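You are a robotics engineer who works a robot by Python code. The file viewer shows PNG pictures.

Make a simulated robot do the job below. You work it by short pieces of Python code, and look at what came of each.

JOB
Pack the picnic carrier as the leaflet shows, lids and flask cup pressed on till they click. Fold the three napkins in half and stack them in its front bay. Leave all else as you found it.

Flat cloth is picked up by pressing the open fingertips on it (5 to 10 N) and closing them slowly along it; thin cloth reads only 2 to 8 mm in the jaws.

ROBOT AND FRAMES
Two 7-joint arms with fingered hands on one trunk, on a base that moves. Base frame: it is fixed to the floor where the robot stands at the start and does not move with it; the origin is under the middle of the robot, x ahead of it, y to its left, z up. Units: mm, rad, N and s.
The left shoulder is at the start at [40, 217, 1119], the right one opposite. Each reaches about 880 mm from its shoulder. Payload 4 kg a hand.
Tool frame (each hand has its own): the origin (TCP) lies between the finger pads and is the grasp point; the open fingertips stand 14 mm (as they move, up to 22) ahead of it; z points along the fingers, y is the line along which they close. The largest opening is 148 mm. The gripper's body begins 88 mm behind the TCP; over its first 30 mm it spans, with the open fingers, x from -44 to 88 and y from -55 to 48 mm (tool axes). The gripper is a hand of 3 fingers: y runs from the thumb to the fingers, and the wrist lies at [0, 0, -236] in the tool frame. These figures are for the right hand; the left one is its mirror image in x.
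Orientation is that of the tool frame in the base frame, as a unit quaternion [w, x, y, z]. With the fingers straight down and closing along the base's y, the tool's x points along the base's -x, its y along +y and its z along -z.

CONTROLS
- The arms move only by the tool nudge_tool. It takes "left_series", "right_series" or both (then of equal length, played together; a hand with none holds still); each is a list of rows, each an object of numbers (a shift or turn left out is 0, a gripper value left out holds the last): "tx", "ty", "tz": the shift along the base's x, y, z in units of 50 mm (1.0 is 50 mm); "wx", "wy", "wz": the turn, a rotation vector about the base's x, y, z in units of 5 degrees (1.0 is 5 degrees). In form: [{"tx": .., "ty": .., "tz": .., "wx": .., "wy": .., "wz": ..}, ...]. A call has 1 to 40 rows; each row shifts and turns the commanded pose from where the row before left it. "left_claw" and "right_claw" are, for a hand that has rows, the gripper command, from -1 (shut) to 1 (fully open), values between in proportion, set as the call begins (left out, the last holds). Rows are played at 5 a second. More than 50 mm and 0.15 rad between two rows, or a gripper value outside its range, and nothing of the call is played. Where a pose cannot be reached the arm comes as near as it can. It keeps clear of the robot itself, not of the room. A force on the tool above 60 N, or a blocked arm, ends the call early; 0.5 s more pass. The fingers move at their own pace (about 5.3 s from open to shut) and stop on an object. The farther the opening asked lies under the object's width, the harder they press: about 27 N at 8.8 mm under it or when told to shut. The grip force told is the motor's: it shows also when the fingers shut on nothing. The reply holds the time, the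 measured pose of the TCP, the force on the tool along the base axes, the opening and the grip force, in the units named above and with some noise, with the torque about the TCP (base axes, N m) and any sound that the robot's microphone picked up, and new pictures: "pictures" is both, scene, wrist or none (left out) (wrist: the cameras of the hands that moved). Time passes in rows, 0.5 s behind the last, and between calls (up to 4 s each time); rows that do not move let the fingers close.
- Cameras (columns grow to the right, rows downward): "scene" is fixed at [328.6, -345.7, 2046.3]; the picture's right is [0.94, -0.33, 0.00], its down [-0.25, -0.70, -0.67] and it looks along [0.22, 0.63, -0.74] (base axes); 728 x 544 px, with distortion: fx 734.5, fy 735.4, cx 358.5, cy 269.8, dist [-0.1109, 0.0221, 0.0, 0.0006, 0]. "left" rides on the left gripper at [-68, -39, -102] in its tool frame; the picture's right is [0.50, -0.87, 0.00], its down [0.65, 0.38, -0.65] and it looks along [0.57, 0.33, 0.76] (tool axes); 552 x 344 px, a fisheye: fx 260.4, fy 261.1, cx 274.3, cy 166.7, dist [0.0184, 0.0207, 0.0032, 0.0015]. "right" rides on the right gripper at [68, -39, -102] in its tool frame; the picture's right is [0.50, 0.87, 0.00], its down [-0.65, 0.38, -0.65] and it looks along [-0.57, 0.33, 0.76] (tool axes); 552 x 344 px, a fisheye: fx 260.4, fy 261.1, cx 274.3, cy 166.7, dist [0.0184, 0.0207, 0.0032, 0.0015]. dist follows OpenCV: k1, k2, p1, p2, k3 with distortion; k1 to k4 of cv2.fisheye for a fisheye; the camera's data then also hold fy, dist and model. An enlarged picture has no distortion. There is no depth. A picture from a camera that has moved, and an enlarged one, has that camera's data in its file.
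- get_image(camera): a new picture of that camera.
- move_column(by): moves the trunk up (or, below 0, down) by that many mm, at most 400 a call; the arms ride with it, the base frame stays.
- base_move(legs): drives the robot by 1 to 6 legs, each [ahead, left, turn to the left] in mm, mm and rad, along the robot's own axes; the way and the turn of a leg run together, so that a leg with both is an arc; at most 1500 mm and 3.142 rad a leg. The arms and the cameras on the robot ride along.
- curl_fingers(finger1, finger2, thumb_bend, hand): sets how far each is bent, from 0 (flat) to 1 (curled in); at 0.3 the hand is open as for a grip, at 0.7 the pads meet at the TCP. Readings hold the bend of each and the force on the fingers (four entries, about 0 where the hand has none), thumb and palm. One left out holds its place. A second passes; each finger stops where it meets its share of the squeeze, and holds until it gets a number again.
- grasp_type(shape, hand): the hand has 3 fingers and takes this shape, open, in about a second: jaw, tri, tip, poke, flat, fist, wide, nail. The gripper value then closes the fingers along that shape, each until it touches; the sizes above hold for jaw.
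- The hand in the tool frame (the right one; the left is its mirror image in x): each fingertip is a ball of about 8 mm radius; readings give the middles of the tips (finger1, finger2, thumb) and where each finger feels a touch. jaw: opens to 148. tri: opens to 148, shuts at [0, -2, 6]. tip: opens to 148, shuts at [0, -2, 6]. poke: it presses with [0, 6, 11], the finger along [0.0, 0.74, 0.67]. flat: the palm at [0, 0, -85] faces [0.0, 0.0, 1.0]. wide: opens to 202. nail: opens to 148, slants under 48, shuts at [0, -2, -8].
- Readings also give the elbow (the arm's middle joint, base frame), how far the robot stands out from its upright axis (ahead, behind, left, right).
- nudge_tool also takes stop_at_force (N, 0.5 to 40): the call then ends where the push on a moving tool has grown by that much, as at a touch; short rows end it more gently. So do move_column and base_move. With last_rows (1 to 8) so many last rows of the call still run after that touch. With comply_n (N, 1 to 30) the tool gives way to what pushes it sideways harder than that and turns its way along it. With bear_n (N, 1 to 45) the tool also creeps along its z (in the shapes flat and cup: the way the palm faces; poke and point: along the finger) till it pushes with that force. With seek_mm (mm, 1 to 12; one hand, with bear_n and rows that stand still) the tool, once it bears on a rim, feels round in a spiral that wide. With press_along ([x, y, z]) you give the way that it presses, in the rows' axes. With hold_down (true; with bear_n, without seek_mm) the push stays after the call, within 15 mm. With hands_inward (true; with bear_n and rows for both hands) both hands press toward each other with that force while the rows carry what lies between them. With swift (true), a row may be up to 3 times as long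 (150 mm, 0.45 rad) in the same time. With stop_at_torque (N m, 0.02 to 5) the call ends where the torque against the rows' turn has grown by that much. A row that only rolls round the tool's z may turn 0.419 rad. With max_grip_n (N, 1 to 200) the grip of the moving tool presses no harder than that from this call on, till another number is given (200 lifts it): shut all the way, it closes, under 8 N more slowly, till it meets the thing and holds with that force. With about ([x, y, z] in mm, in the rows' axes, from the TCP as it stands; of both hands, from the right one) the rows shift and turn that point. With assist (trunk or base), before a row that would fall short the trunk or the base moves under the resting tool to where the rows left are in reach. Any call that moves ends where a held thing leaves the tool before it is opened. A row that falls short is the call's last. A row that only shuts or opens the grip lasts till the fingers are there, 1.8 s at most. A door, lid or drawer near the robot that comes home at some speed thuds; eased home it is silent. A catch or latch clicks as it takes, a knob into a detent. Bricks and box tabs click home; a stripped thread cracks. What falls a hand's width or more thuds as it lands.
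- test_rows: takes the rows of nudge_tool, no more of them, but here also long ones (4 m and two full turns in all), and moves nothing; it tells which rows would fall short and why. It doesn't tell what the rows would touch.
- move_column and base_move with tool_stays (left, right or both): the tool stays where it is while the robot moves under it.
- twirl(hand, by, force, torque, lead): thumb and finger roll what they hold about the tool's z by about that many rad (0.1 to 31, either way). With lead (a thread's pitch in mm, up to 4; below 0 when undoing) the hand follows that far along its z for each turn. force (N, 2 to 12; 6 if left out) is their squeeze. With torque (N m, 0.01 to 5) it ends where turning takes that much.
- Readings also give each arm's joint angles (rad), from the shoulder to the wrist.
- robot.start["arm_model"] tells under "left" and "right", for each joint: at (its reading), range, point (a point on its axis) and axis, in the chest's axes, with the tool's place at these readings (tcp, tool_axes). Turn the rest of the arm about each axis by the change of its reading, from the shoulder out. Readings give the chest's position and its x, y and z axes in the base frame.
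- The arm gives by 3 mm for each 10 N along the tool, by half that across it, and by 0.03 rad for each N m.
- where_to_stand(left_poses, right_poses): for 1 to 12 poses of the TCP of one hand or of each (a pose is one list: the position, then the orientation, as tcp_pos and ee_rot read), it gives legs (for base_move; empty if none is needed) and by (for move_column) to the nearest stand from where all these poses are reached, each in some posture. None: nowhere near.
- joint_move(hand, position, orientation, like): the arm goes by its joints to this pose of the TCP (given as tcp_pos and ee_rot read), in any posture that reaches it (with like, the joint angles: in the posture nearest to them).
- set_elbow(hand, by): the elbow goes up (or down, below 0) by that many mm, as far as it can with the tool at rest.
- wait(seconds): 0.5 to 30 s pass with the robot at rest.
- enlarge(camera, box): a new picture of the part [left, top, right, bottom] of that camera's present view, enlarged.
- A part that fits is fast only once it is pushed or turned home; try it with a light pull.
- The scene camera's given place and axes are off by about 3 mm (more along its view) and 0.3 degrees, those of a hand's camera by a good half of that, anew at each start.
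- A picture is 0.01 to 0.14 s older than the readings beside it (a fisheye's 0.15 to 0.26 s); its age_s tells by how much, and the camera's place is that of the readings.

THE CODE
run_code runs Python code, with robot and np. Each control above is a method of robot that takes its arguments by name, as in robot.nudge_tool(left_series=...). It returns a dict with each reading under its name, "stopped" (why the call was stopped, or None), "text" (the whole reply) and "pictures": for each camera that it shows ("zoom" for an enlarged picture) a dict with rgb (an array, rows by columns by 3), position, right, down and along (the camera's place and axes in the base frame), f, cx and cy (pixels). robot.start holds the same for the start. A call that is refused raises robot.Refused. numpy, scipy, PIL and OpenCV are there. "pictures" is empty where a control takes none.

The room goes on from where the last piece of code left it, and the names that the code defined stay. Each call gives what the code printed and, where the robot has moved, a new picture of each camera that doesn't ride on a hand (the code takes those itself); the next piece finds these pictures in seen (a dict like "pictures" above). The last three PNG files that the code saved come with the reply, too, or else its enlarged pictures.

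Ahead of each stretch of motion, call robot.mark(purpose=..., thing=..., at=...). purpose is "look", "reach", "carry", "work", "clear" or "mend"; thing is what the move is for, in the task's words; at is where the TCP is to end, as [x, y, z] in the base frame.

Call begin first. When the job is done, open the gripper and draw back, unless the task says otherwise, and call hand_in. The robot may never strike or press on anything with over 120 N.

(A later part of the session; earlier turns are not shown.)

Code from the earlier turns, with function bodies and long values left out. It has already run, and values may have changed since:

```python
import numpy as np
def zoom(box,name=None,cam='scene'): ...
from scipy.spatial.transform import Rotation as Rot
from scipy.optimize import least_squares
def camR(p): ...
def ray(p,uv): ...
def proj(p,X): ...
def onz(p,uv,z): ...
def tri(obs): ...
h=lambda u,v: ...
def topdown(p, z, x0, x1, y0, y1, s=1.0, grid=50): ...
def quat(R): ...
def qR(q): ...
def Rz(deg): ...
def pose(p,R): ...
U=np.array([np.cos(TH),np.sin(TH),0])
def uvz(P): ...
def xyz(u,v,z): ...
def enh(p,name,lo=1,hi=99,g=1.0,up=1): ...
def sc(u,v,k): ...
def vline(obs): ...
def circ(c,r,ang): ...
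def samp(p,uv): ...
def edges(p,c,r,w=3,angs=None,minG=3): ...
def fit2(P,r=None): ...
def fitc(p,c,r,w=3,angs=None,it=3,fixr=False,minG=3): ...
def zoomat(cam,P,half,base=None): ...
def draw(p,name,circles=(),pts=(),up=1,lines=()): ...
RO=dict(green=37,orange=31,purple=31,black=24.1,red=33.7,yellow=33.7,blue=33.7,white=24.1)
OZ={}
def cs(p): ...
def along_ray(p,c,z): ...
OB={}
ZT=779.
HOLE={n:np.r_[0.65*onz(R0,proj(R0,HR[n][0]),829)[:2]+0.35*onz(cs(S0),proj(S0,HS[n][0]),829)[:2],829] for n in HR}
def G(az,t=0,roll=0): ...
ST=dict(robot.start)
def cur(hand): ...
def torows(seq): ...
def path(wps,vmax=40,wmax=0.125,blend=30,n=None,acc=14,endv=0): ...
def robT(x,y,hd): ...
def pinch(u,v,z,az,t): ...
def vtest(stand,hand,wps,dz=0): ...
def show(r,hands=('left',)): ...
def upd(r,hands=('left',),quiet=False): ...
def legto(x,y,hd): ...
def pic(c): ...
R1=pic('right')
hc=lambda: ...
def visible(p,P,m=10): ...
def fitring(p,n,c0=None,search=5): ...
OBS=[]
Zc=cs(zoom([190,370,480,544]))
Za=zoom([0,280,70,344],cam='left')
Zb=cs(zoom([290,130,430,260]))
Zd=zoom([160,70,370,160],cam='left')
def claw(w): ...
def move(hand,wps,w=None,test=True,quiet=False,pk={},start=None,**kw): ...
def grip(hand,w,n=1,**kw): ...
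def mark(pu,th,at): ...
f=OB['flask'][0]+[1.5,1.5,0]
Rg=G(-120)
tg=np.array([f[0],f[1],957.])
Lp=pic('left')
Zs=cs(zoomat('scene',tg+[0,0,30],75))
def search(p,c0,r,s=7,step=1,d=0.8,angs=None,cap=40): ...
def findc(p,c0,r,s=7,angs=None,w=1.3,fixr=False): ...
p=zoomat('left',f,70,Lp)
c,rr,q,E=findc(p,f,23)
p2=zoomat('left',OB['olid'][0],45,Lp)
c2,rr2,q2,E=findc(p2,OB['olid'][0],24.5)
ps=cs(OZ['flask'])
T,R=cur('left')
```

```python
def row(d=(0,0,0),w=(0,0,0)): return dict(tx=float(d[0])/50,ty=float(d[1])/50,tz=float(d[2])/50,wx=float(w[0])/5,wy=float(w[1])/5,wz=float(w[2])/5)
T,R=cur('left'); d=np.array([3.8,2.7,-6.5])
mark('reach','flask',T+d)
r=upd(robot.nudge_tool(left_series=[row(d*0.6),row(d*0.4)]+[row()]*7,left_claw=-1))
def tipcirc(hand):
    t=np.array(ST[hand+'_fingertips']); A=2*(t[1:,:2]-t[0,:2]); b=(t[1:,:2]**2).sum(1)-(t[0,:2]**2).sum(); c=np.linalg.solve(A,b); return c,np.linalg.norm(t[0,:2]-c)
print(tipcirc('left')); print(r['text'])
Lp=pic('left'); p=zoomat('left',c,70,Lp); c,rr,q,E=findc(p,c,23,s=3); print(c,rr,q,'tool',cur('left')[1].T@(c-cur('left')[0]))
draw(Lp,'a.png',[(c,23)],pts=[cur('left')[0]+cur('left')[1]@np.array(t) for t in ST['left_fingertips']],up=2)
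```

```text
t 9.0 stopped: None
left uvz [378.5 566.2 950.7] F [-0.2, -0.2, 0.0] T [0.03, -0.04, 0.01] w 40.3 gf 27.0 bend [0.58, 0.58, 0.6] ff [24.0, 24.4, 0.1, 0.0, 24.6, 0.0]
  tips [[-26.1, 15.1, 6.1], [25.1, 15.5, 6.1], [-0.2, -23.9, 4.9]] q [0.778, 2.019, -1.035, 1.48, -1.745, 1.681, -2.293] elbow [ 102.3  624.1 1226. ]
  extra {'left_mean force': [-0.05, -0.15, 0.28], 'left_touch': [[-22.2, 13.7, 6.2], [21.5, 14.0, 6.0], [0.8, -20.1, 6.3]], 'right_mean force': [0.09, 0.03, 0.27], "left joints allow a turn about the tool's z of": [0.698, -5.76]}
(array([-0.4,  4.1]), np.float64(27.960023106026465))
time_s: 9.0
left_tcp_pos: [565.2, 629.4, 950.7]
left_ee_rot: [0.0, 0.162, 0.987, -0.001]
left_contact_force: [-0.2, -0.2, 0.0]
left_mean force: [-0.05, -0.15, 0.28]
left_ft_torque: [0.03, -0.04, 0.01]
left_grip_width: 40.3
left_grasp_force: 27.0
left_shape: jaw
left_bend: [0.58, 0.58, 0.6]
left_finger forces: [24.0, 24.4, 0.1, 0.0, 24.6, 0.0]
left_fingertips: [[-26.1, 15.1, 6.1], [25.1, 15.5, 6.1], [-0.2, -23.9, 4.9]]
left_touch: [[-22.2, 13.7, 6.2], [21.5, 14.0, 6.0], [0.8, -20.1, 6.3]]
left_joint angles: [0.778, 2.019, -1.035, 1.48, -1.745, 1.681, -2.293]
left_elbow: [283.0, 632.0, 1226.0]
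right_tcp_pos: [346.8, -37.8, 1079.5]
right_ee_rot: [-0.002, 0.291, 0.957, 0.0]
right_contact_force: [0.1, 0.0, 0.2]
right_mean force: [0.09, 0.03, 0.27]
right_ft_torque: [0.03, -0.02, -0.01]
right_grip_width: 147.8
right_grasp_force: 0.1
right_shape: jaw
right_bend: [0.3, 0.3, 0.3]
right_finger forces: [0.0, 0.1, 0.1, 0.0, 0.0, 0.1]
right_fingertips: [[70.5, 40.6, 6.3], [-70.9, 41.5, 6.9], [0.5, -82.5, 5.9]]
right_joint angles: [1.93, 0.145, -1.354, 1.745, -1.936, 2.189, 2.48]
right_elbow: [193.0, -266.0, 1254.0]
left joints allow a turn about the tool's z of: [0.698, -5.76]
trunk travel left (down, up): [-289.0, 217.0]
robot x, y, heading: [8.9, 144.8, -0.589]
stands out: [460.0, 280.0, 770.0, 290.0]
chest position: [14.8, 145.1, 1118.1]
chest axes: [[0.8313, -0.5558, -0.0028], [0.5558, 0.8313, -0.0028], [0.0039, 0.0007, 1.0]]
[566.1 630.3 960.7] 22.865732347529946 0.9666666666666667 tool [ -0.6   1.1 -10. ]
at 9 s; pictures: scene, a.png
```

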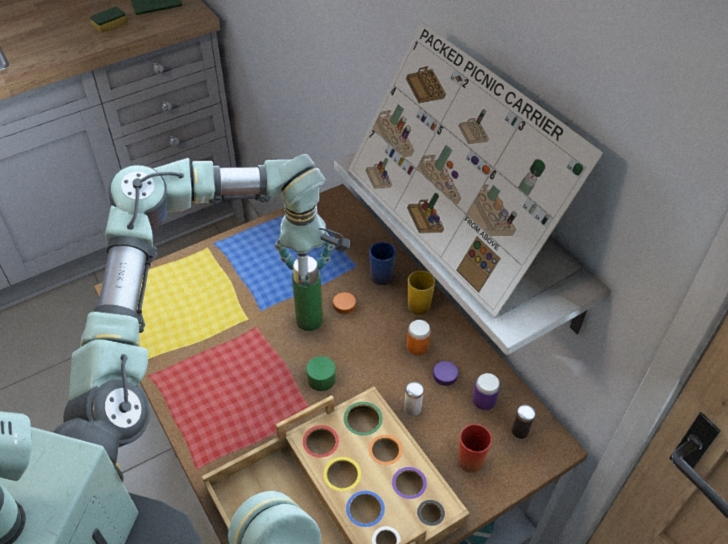

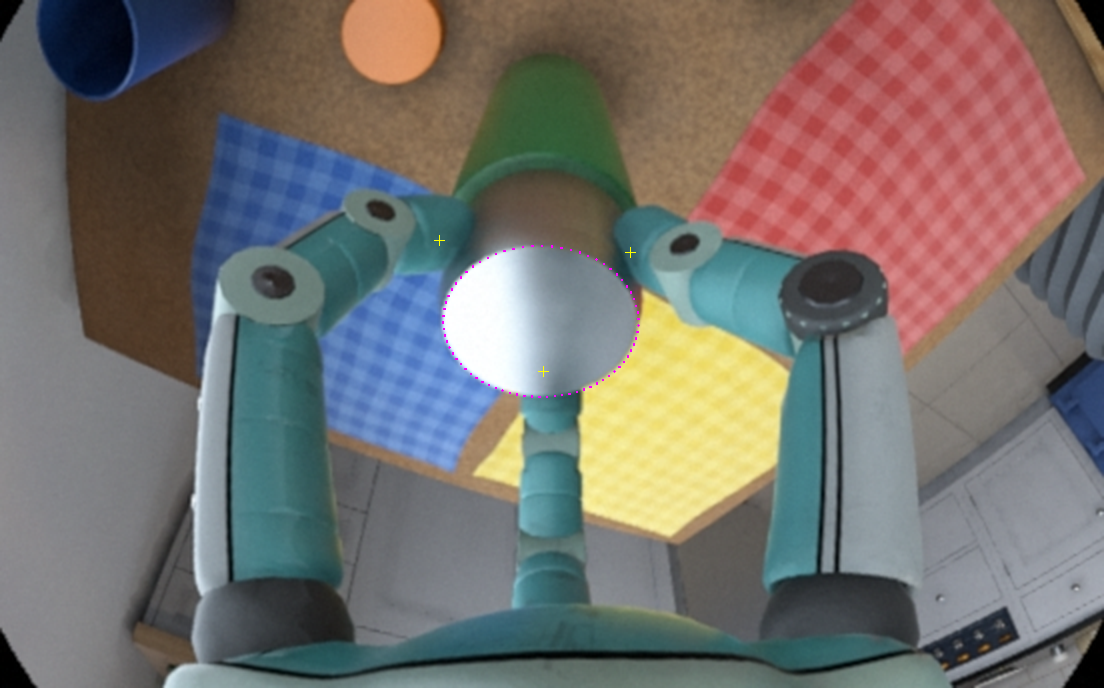

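```python
T,R=cur('left'); flask_in=np.array([-0.5,2.2,0]); FL_BOT=T[2]-ZT
Rg=G(-30); hg=HOLE['green']+[3.5,1.8,0]
tg=np.array([hg[0],hg[1],829+7+FL_BOT])-Rg@flask_in
mark('carry','flask',tg-[0,0,51])
r=move('left',[(T+[0,0,105]-U*12,R),(np.r_[tg[:2],T[2]+105],Rg),(tg,Rg)],pk=dict(blend=[45,30],vmax=35))
Lp=pic('left'); Rp=pic('right')
T,R=cur('left'); bot=T+R@(flask_in+[0,0,FL_BOT])
pL=zoomat('left',hg,45,Lp); pS=cs(zoomat('scene',HOLE['green']+[0,0,20],45))
draw(pL,'a.png',[(hg,37),(bot,28.7)],up=1.5); draw(pS,'b.png',[(HOLE['green'],37)],up=1.5); draw(Lp,'c.png',hc(),up=2)
```

```text
t 13.7 stopped: None
left uvz [ 337.1  269.8 1007.5] F [0.1, 0.0, -2.0] T [-0.01, 0.02, 0.02] w 40.9 gf 27.0 bend [0.58, 0.58, 0.6] ff [26.9, 27.2, 0.0, 0.0, 22.1, 0.0]
  tips [[-25.9, 16.2, 6.0], [26.1, 15.7, 5.7], [-0.1, -24.1, 4.8]] q [-0.25, 1.93, 0.342, 1.878, -1.806, 1.861, 0.079] elbow [ 203.7  519.2 1245. ]
  extra {'left_touch': [[-20.7, 14.3, 5.8], [22.3, 15.2, 6.3], [-0.2, -20.2, 4.6]], "left joints allow a turn about the tool's z of": [2.967, -2.967]}
  rows 20 err [-0.7  0.  -0.2] [-0.1  0.2 -0. ]
at 14 s; pictures: scene, a.png, b.png, c.png
```

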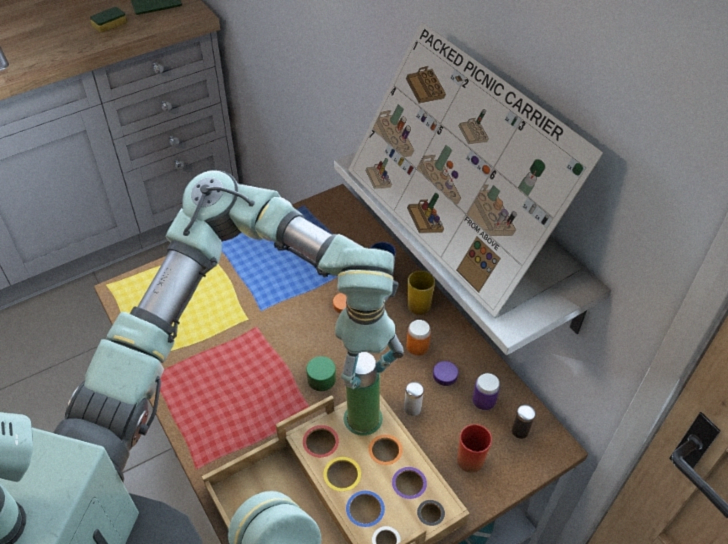

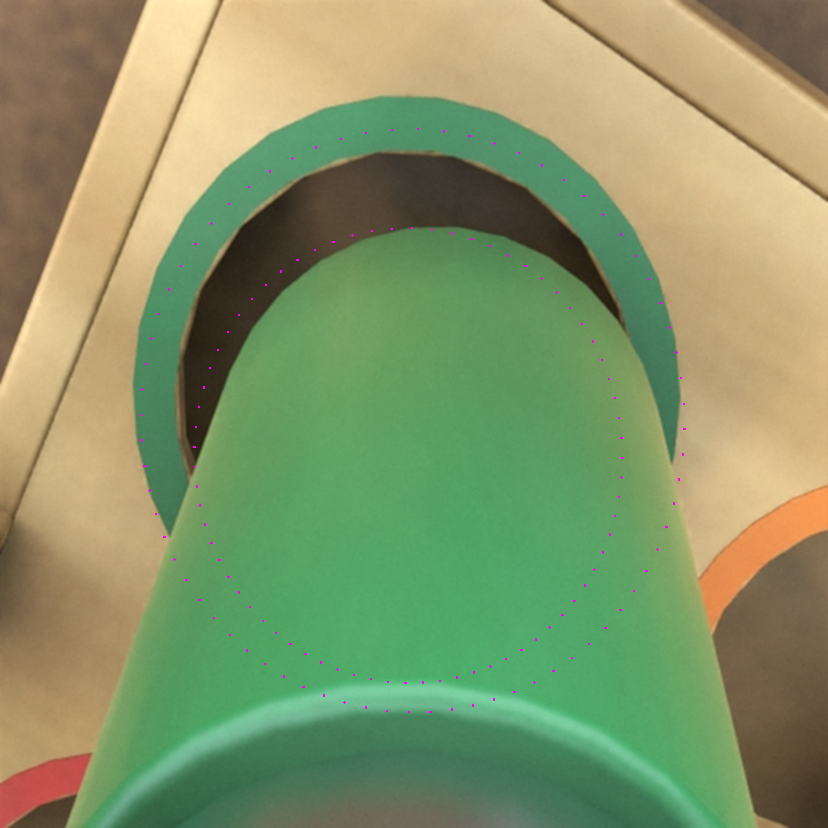

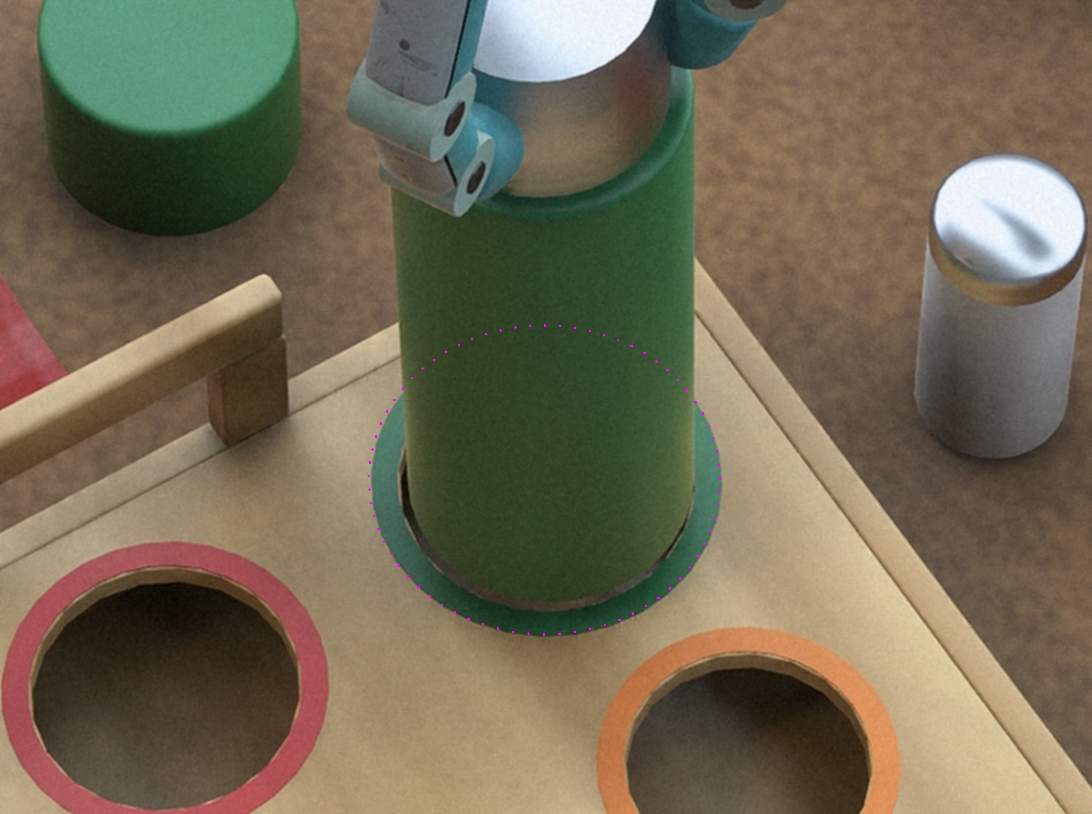

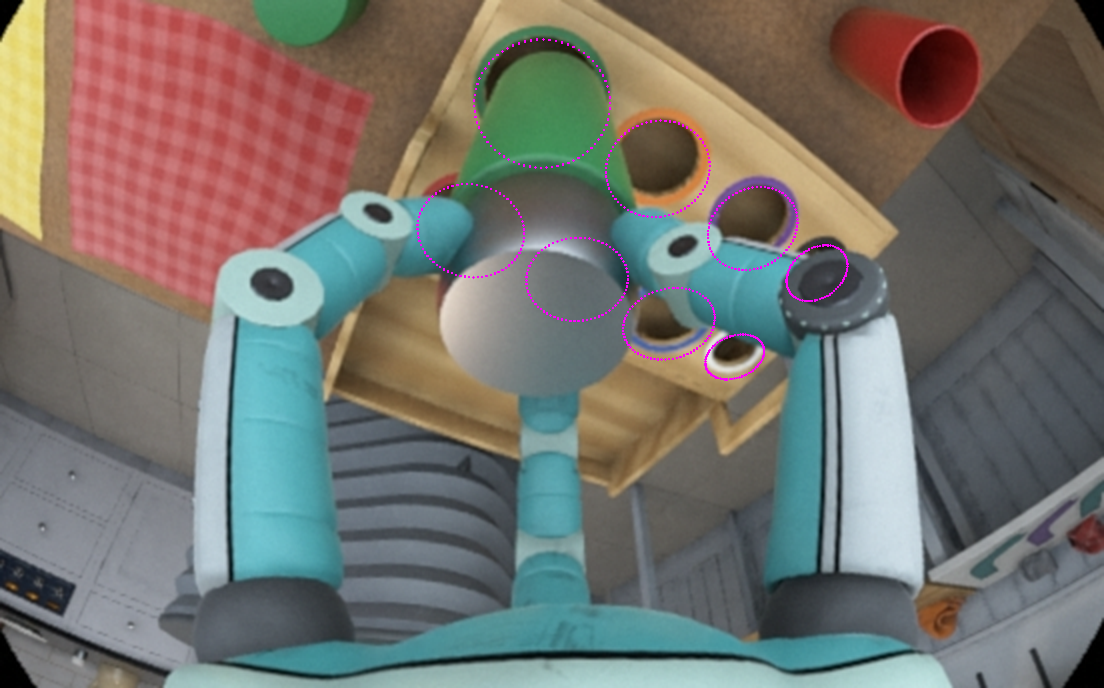

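```python
def arc(p,c,half=75):
    d=np.array(p['position'])-c; a0=np.arctan2(d[1],d[0]); return a0+np.radians(np.arange(-half,half+1,3))
def rel(p,ringc,rr,bot,rb,zs,half=70,rhalf=115,s=7):
    c,r_,q,E=findc(p,ringc,rr,s=s,angs=arc(p,ringc,rhalf)); out=[]
    b,rb_,qb,Eb=findc(p,bot,rb,s=s,angs=arc(p,bot,half),fixr=True)
    print(' ring',c,round(r_,2),round(q,2),'base',b,round(qb,2))
    for z in zs:
        x,qq=fit2(onz(p,Eb,z),rb); out.append(x[:2]-c[:2]); print('   z',z,'base-ring',(x[:2]-c[:2]).round(2),round(qq,2))
    return c,b,draw(p,None,[(c,r_),(b,rb)])
zs=(835,837,839)
cL,bL,i1=rel(pL,hg,37,bot,28.5,zs)
cS,bS,i2=rel(pS,HOLE['green'],37,bot-[3.5,1.8,0],28.5,zs)
i1.save('a.png'); i2.save('b.png')
for n in ('orange','purple'):
    p=zoomat('left',HOLE[n],40,Lp); c,rr,q,E=fitring(p,n,HOLE[n]+[5,5,0]); print(n,(c-HOLE[n]).round(2),round(rr-RO[n],2),q); OBS.append(('left',n,p,c,rr,q,E,cur('left')))
p=zoomat('left',OB['rtum'][0],50,Lp); c,rr,q,E=findc(p,OB['rtum'][0]+[5,5,0],28.8); print('rtum',c-OB['rtum'][0],rr,q)
print(cL-HOLE['green'])
```

```text
ring [583.6 334.7 829. ] 36.9 0.97 base [586.5 337.1 835.8] 0.89
   z 835 base-ring [25.3 25. ] 0.04
   z 837 base-ring [47.  30.3] 0.04
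   z 839 base-ring [27.5 24.7] 0.04
 ring [578.1 329.4 829. ] 36.97 1.0 base [575.6 323.1 835.8] 0.74
   z 835 base-ring [-10.5 -26.4] 0.04
   z 837 base-ring [-10.9 -27.6] 0.04
   z 839 base-ring [-11.4 -28.8] 0.04
orange [5.  5.1 0. ] -0.05 0.8089887640449438
purple [4.6 5.5 0. ] -0.16 0.7640449438202247
rtum [4.1 3.  0. ] 28.65073381320629 0.9666666666666667
[5.6 4.8 0. ]
at 14 s; pictures: a.png, b.png
```

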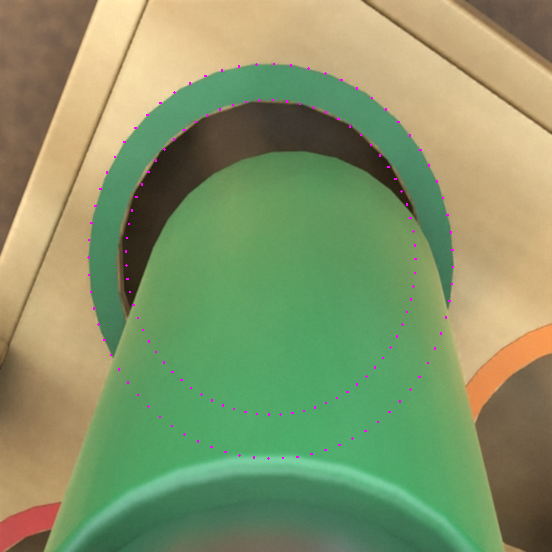

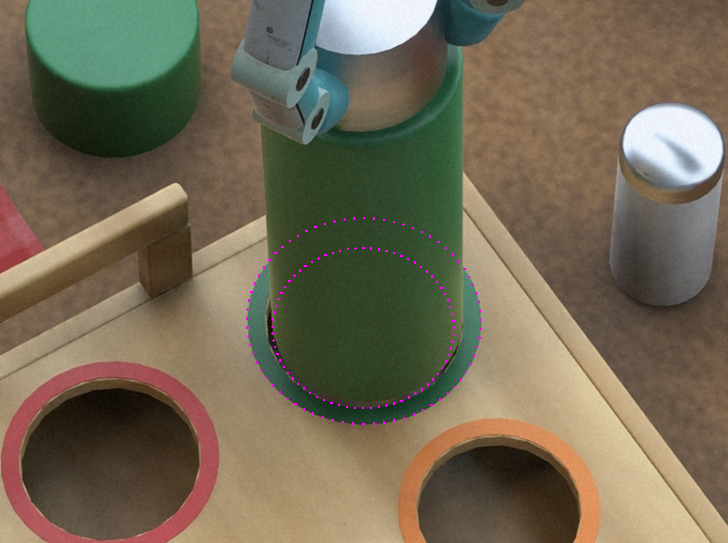

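```python
def fit2(P,r,c0):
    s=least_squares(lambda x:np.linalg.norm(P[:,:2]-x[:2],axis=1)-r,np.array(c0[:2],float),loss='cauchy',f_scale=0.3); return s.x, float(np.mean(np.abs(s.fun)<0.5))
def seeded(p,pts,k,z,r,c0,half=60,w=0.9):
    P=onz(p,[sc(*q,k) for q in pts],z); s=least_squares(lambda x:np.linalg.norm(P[:,:2]-x,axis=1)-r,np.array(c0[:2],float)); c=np.r_[s.x,z]
    E=edges(p,c,r,w,arc(p,c,half),minG=1.5); x,q=fit2(onz(p,E,z),r,c); return np.r_[x,z],q,E
for z in (835,837,839):
    b1,q1,E1=seeded(pL,[(430,227),(380,233),(330,255),(285,291),(480,232),(530,250),(575,280)],1.5,z,28.3,cL)
    b2,q2,E2=seeded(pS,[(550,603),(500,594),(460,573),(430,545),(600,595),(640,573),(675,540)],1.5,z,28.3,cS)
    print(z,(b1-cL).round(2),round(q1,2),(b2-cS).round(2),round(q2,2))
draw(pL,'a.png',[(b1,28.3)],up=1.5); draw(pS,'b.png',[(b2,28.3)],up=1.5)
```

```text
835 [-0.5 -5.7  6. ] 0.83 [-1.  -4.2  6. ] 0.88
837 [-0.1 -5.6  8. ] 0.9 [-1.4 -5.2  8. ] 0.88
839 [ 0.2 -5.3 10. ] 0.93 [-1.8 -6.3 10. ] 0.88
at 14 s; pictures: a.png, b.png
```

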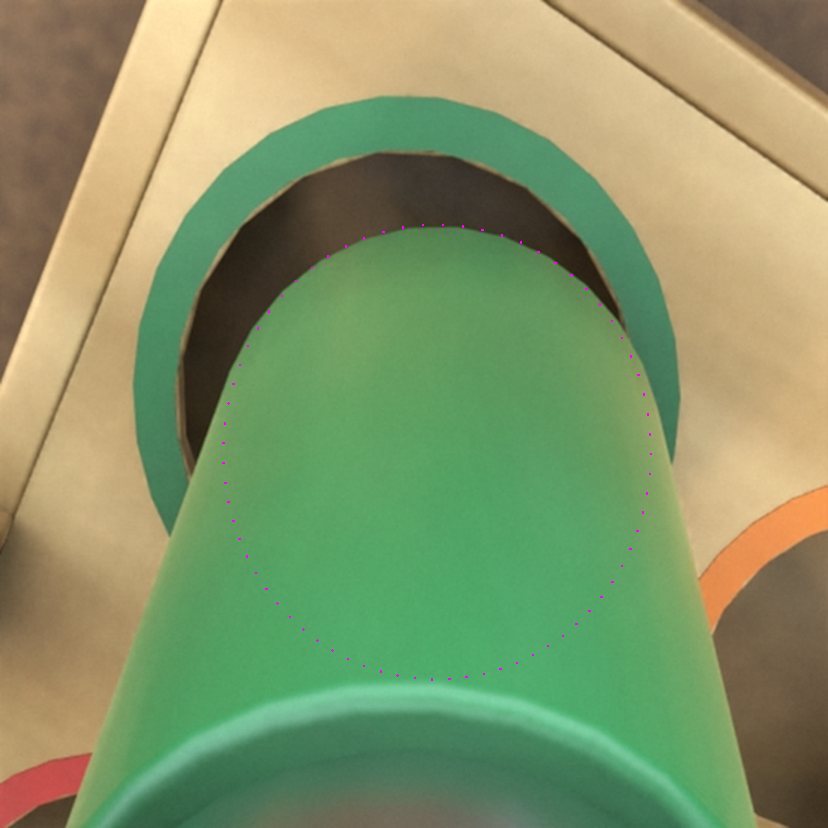

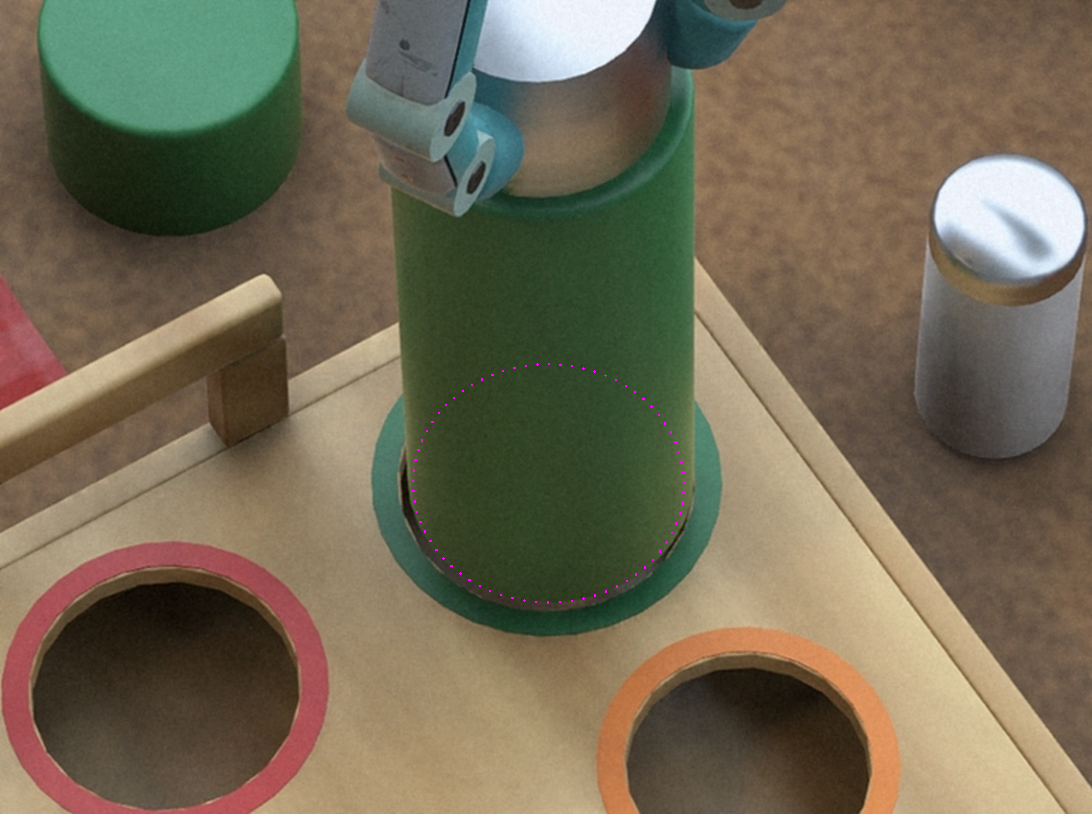

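```python
T,R=cur('left')
mark('carry','flask',T+[0.4,5.3,-52])
r=upd(robot.nudge_tool(left_series=[row((0.4,5.3,-1.5)),row((0,0,-2))]+[row((0,0,-5))]*11,stop_at_force=4))
pS=cs(zoomat('scene',HOLE['green']+[0,0,50],70)); draw(pS,'b.png',hc(),up=1.3)
```

```text
t 16.8 stopped: stopped in row 13 (left hand): the force on the tool changed by as much as was asked; the commanded pose now lies on the row's line, as far along as the tool got
left uvz [339.5 274.7 961.6] F [0.0, 0.0, -1.2] T [-0.04, -0.02, -0.01] w 40.6 gf 26.9 bend [0.58, 0.58, 0.6] ff [27.7, 27.5, 0.0, 0.0, 20.5, 0.0]
  tips [[-25.9, 16.2, 6.0], [26.1, 15.7, 5.7], [-0.1, -24.1, 4.8]] q [-0.312, 1.859, 0.328, 1.916, -1.866, 1.787, 0.131] elbow [ 211.1  525.8 1218. ]
  extra {'left_touch': [[-20.8, 14.9, 6.0], [21.2, 16.0, 6.4], [-0.1, -19.8, 4.3]], "left joints allow a turn about the tool's z of": [3.142, -2.967], 'stopped in row 13 (left hand)': "the force on the tool changed by as much as was asked; the commanded pose now lies on the row's line, as far along as the tool got"}
at 17 s; pictures: scene, b.png
```

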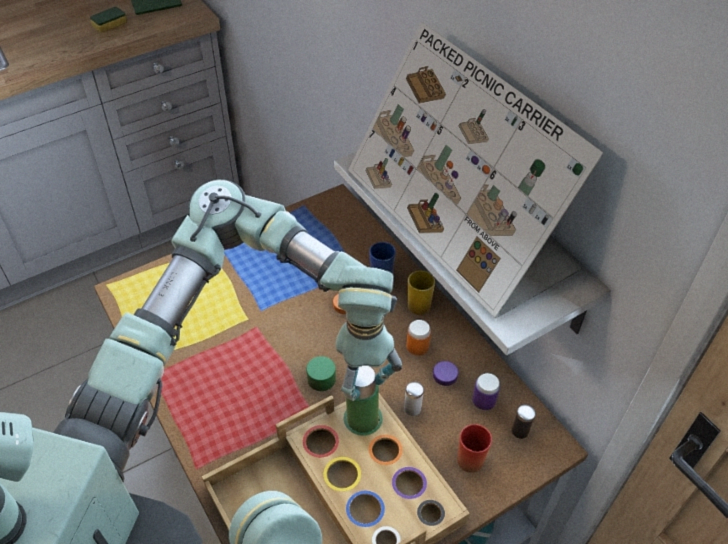

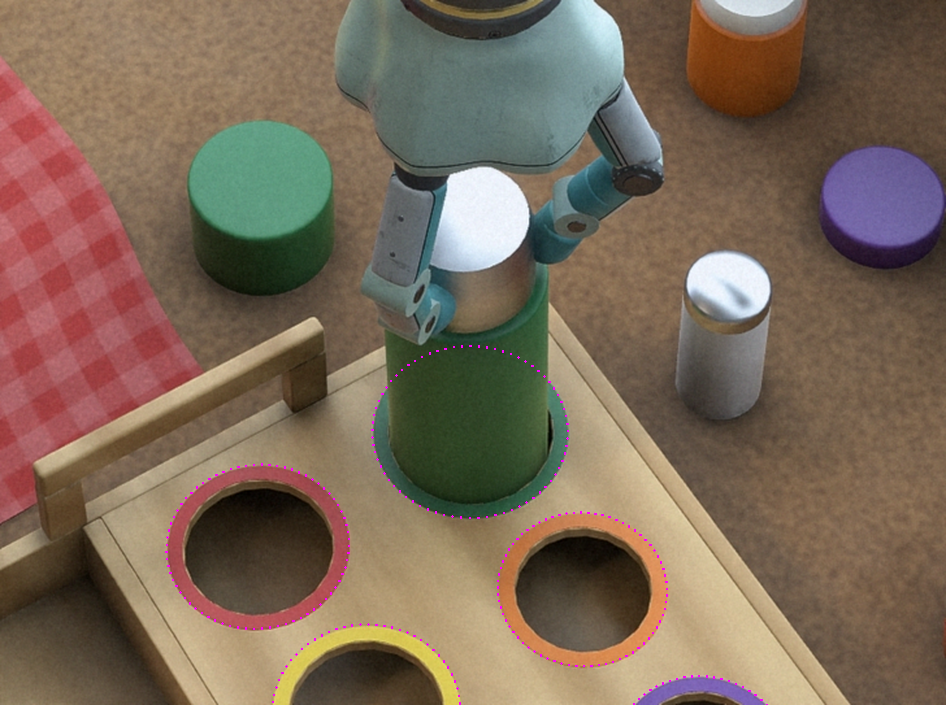

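```python
def release(hand,w,wps,thing,**pk):
    mark('clear',thing,wps[-1][0])
    seq=path([cur(hand)]+list(wps),**pk); rows=[row()]+torows(seq)
    return upd(robot.nudge_tool(**{hand+'_series':rows,hand+'_claw':claw(w)}),(hand,))
T,R=cur('left')
r=release('left',78,[(T+[0,0,42],R)],'flask')
Lp=pic('left'); ft=np.r_[cL[:2],971.5]
p=zoomat('left',ft,55,Lp); cF,rr,q,E=findc(p,ft,23); print('flask top L',cF,rr,q,cF-cL); draw(p,'a.png',[(cF,rr)])
p=zoomat('left',HOLE['green'],45,Lp); c,rr,q,E=findc(p,cL,37,s=2,angs=arc(p,cL,110)); print('ring',c,rr,q)
draw(Lp,'b.png',[(OB['cup'][0]+[5,5,0],29)],up=2)
for n in ('orange','purple'):
    p=zoomat('left',HOLE[n],40,Lp); c,rr,q,E=fitring(p,n,HOLE[n]+[5,5,0],search=3); print(n,(c-HOLE[n]).round(2),round(rr-RO[n],2),q)
```

```text
t 19.1 stopped: None
left uvz [ 338.1  274.9 1003.3] F [0.0, -0.1, -0.3] T [0.0, -0.01, -0.02] w 77.8 gf 0.0 bend [0.49, 0.49, 0.49] ff [0.0, 0.1, 0.1, 0.0, 0.1, 0.0]
  tips [[-40.0, 24.6, 6.6], [41.3, 23.4, 6.0], [0.8, -47.0, 6.3]] q [-0.234, 1.915, 0.323, 1.878, -1.82, 1.864, 0.066] elbow [ 203.5  523.3 1241. ]
  extra {"left joints allow a turn about the tool's z of": [2.967, -2.967]}
flask top L [584.5 332.3 971.5] 23.232544984559773 0.9 [  0.9  -2.5 142.5]
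ring [584.  334.1 829. ] 37.148296478376444 0.9459459459459459
orange [5.6 3.7 0. ] 0.21 0.7386363636363636
purple [5.  3.6 0. ] 0.09 0.6419753086419753
at 19 s; pictures: scene, a.png, b.png
```

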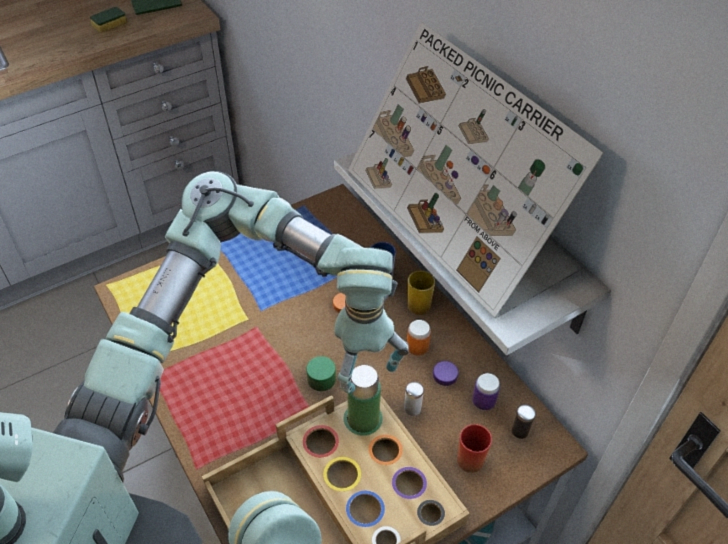

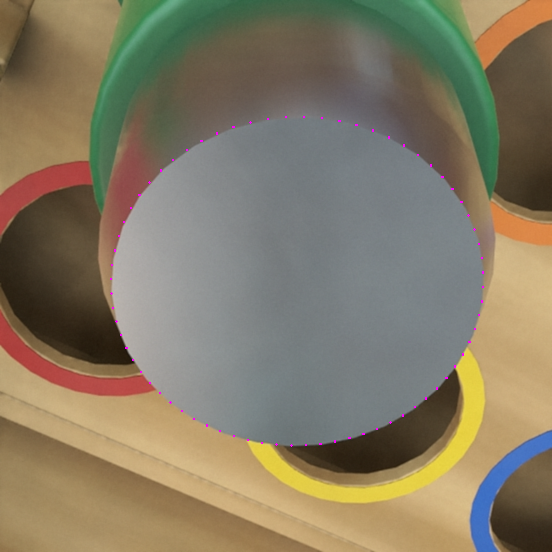

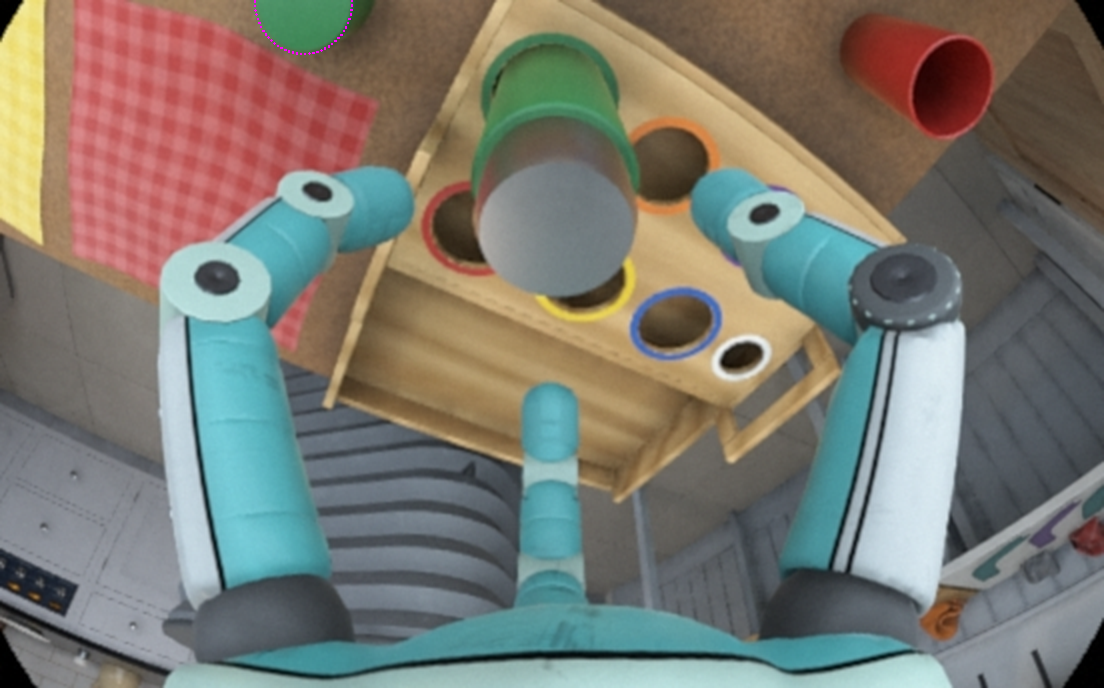

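```python
T,R=cur('left'); cup=OB['cup'][0]+[5,4.6,0]
tg=np.r_[cup[:2],812.]; mark('reach','flask cup',tg)
r=move('left',[(np.r_[cup[:2],1000.],G(-30)),(tg,G(-30))],w=88,pk=dict(blend=55))
Lp=pic('left'); p=zoomat('left',cup,80,Lp); c,rr,q,E=findc(p,cup,28.3,s=4); T,R=cur('left'); print('cup',c,rr,q,'off',c-T); draw(p,'a.png',[(c,rr)],up=1.4)
pS=cs(zoomat('scene',np.r_[HOLE['green'][:2],930],55)); cFs,rr,q,E=findc(pS,np.r_[HOLE['green'][:2],972.],23); print('flask top S',cFs,rr,q,cFs-cS); draw(pS,'b.png',[(cFs,rr)])
```

```text
t 22.3 stopped: None
left uvz [327.7 419.4 811.9] F [0.0, -0.2, 0.1] T [0.04, -0.01, 0.0] w 87.4 gf 0.0 bend [0.46, 0.46, 0.47] ff [0.1, 0.1, 0.0, 0.0, 0.0, 0.0]
  tips [[-45.4, 26.1, 5.5], [44.9, 26.1, 6.4], [-0.2, -51.8, 7.1]] q [0.782, 1.815, -1.213, 1.939, -1.929, 1.326, 0.047] elbow [ 151.2  604.1 1170. ]
  extra {"left joints allow a turn about the tool's z of": [2.967, -2.967]}
  rows 12 err [ 0.3  0.2 -0.1] [0.1 0.1 0.1]
cup [545.6 476.7 821.2] 28.533805869671326 0.9888888888888889 off [1.4 1.2 9.3]
flask top S [579.4 329.4 972. ] 22.908370122876857 1.0 [  1.3  -0.  143. ]
at 22 s; pictures: scene, a.png, b.png
```

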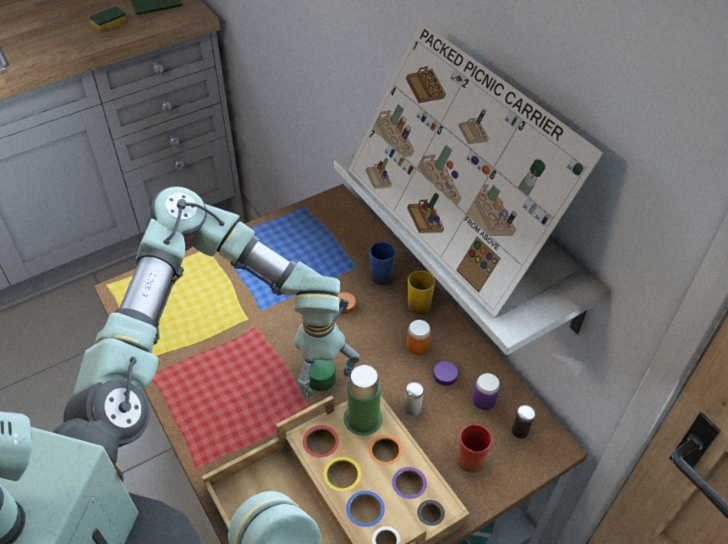

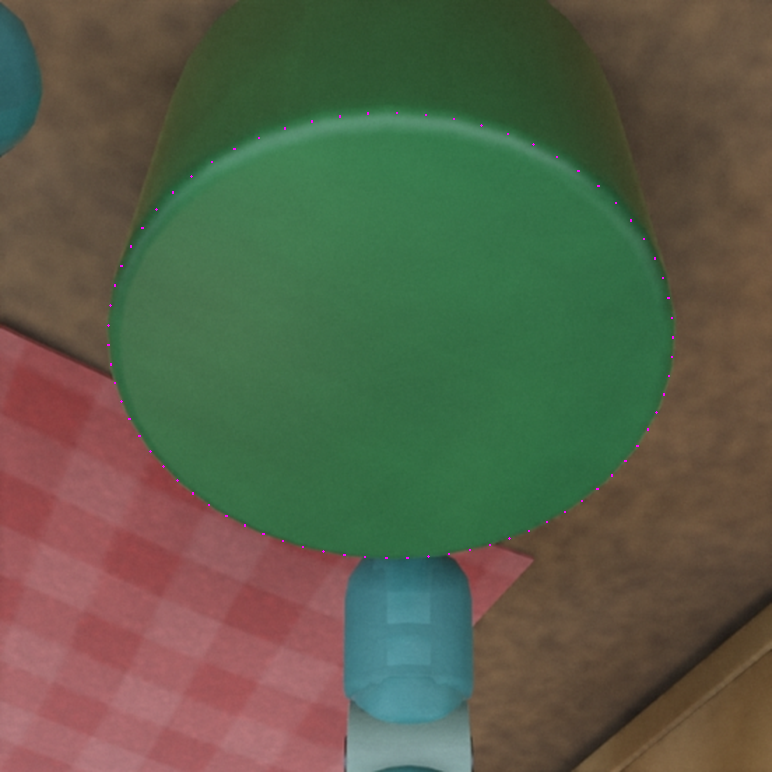

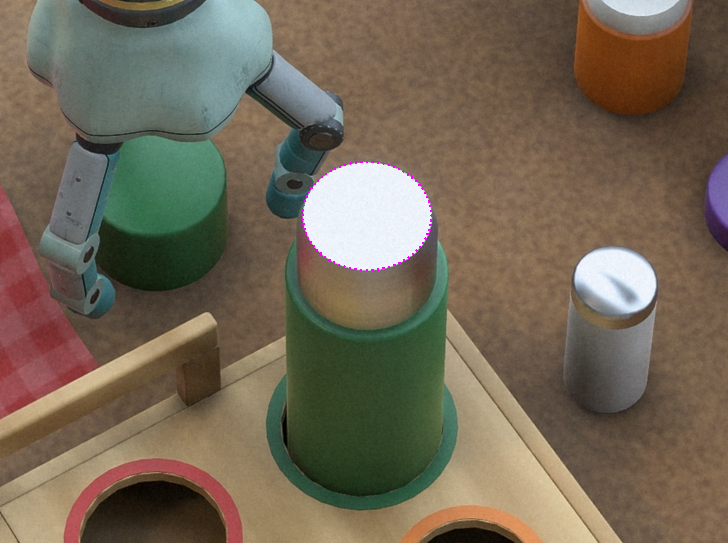

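```python
r=upd(robot.nudge_tool(left_series=[row((0.8,0.6,0))]+[row()]*6,left_claw=-1))
T,R=cur('left'); Lp=pic('left'); p=zoomat('left',c,85,Lp); c,rr,q,E=findc(p,c,28.5,s=3); cup_in=R.T@(c-T); print('cup in tool',cup_in,rr,q); CUP_BOT=T[2]-ZT
if ST['left_grasp_force']>15:
    ft=np.array([584.9,333.0,972.5]); Rg=G(-30)
    tg=np.r_[(ft-Rg@cup_in)[:2],ft[2]+CUP_BOT+7]
    mark('carry','flask cup',tg-[0,0,45])
    r=move('left',[(np.r_[T[:2],tg[2]+14],Rg),(tg+[0,0,14],Rg),(tg,Rg)],pk=dict(blend=[50,12]))
    T,R=cur('left'); Lp=pic('left'); pL=zoomat('left',T+R@[0,0,25],85,Lp); pS=cs(zoomat('scene',ft-[5,4,-10],45))
    c,rr,q,E=findc(pL,T+R@cup_in,28.5,s=2); print('cup in tool',R.T@(c-T),rr,q,'cup-ft',c-ft)
    draw(pL,'a.png',[(c,rr),(np.r_[ft[:2],934],28.5),(np.r_[c[:2],T[2]-CUP_BOT],29)],up=1.5); draw(pS,'b.png',[(cFs,23)],up=1.5)
```

```text
t 25.3 stopped: None
left uvz [328.5 420.1 812.2] F [0.1, -0.2, 0.0] T [0.04, 0.02, -0.01] w 53.5 gf 27.3 bend [0.56, 0.57, 0.56] ff [24.2, 23.7, 0.1, 0.0, 24.0, 0.1]
  tips [[-29.8, 17.1, 4.8], [29.2, 17.3, 5.0], [-0.5, -31.9, 4.5]] q [0.782, 1.815, -1.211, 1.936, -1.927, 1.326, 0.044] elbow [ 151.2  604.1 1170. ]
  extra {'left_mean force': [0.21, -0.17, 0.11], 'left_touch': [[-26.2, 13.6, 4.4], [24.1, 15.3, 5.0], [0.8, -27.0, 4.9]], 'right_mean force': [0.13, -0.15, -0.11], "left joints allow a turn about the tool's z of": [2.967, -2.967]}
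cup in tool [ 0.9 -0.  -9. ] 29.18928877902734 0.9777777777777777
t 28.7 stopped: None
left uvz [ 340.4  271.9 1013. ] F [0.1, 0.0, -0.1] T [0.0, 0.02, 0.01] w 53.2 gf 26.5 bend [0.56, 0.57, 0.56] ff [24.7, 23.9, 0.0, 0.0, 24.3, 0.0]
  tips [[-29.8, 17.1, 4.8], [29.2, 17.3, 5.0], [-0.5, -31.9, 4.5]] q [-0.23, 1.951, 0.314, 1.861, -1.787, 1.85, 0.063] elbow [ 201.3  517.6 1253. ]
  extra {'left_touch': [[-27.4, 13.9, 5.1], [25.1, 14.7, 5.2], [0.8, -27.1, 4.5]], "left joints allow a turn about the tool's z of": [2.967, -2.967]}
  rows 13 err [ 0.4 -0.6  0.3] [ 0.2  0.  -0. ]
cup in tool [ 0.9 -0.1 -9. ] 29.2096492807331 0.8444444444444444 cup-ft [ 0.4 -0.6 49.5]
at 29 s; pictures: scene, a.png, b.png
```

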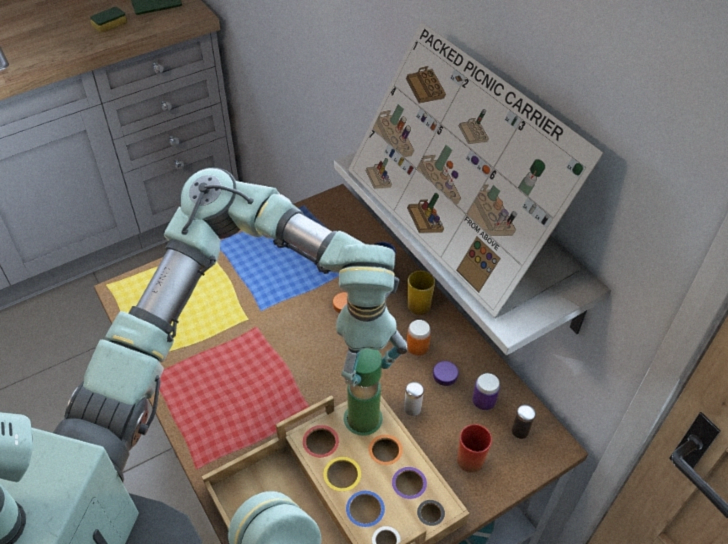

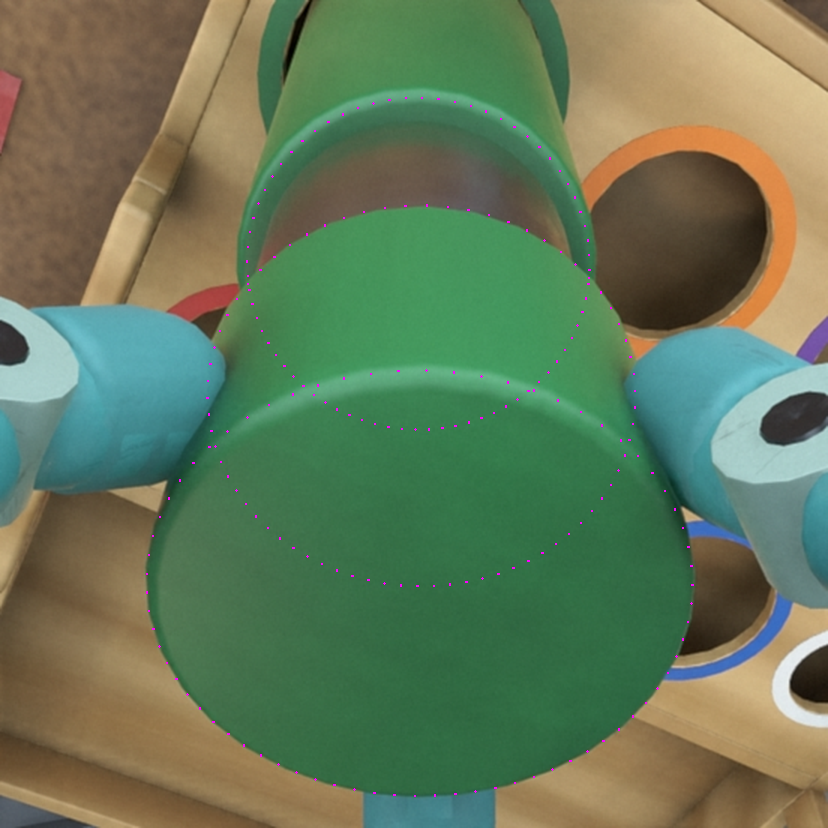

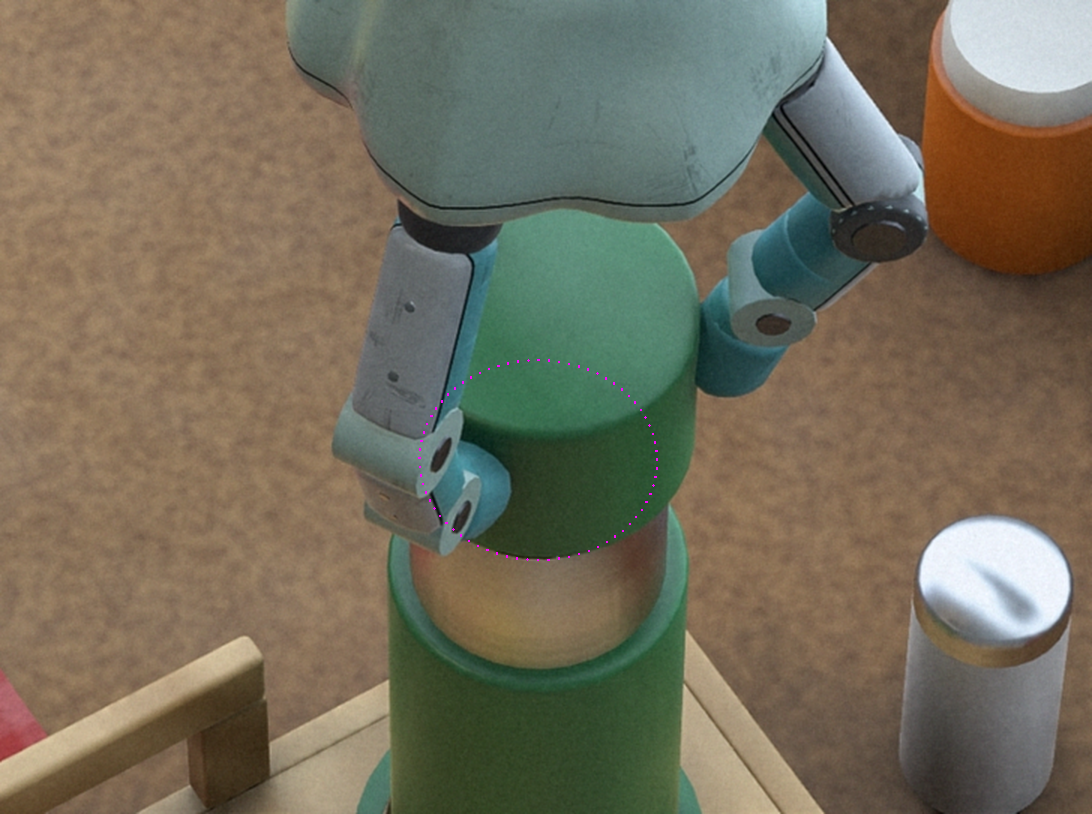

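```python
T,R=cur('left')
mark('work','flask cup',T+[-0.4,0.6,-46])
r=upd(robot.nudge_tool(left_series=[row((-0.4,0.6,-3))]+[row((0,0,-4))]*8+[row((0,0,-3))]*5,stop_at_force=8))
print([l for l in r['text'].split('\n') if 'sound' in l.lower() or 'click' in l.lower() or 'heard' in l.lower()])
print('cup bottom z',cur('left')[0][2]-CUP_BOT)
pS=cs(zoomat('scene',ft-[5,4,10],45)); draw(pS,'b.png',up=1.5)
```

```text
t 32.4 stopped: stopped in row 14 (left hand): the force on the tool changed by as much as was asked; the commanded pose now lies on the row's line, as far along as the tool got
left uvz [340.5 272.5 967.9] F [-0.5, -0.3, 3.0] T [0.03, 0.01, -0.02] w 53.5 gf 26.5 bend [0.56, 0.57, 0.56] ff [25.3, 24.8, 0.1, 0.1, 24.8, 0.0]
  tips [[-29.8, 17.1, 4.8], [29.2, 17.3, 5.0], [-0.5, -31.9, 4.5]] q [-0.297, 1.897, 0.295, 1.906, -1.826, 1.751, 0.138] elbow [ 209.2  521.1 1230. ]
  extra {'left_touch': [[-26.9, 13.6, 5.1], [23.4, 15.0, 5.3], [-0.1, -26.8, 5.0]], "left joints allow a turn about the tool's z of": [3.142, -2.967], 'stopped in row 14 (left hand)': "the force on the tool changed by as much as was asked; the commanded pose now lies on the row's line, as far along as the tool got"}
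[]
cup bottom z 934.6999999999999
at 32 s; pictures: scene, b.png
```

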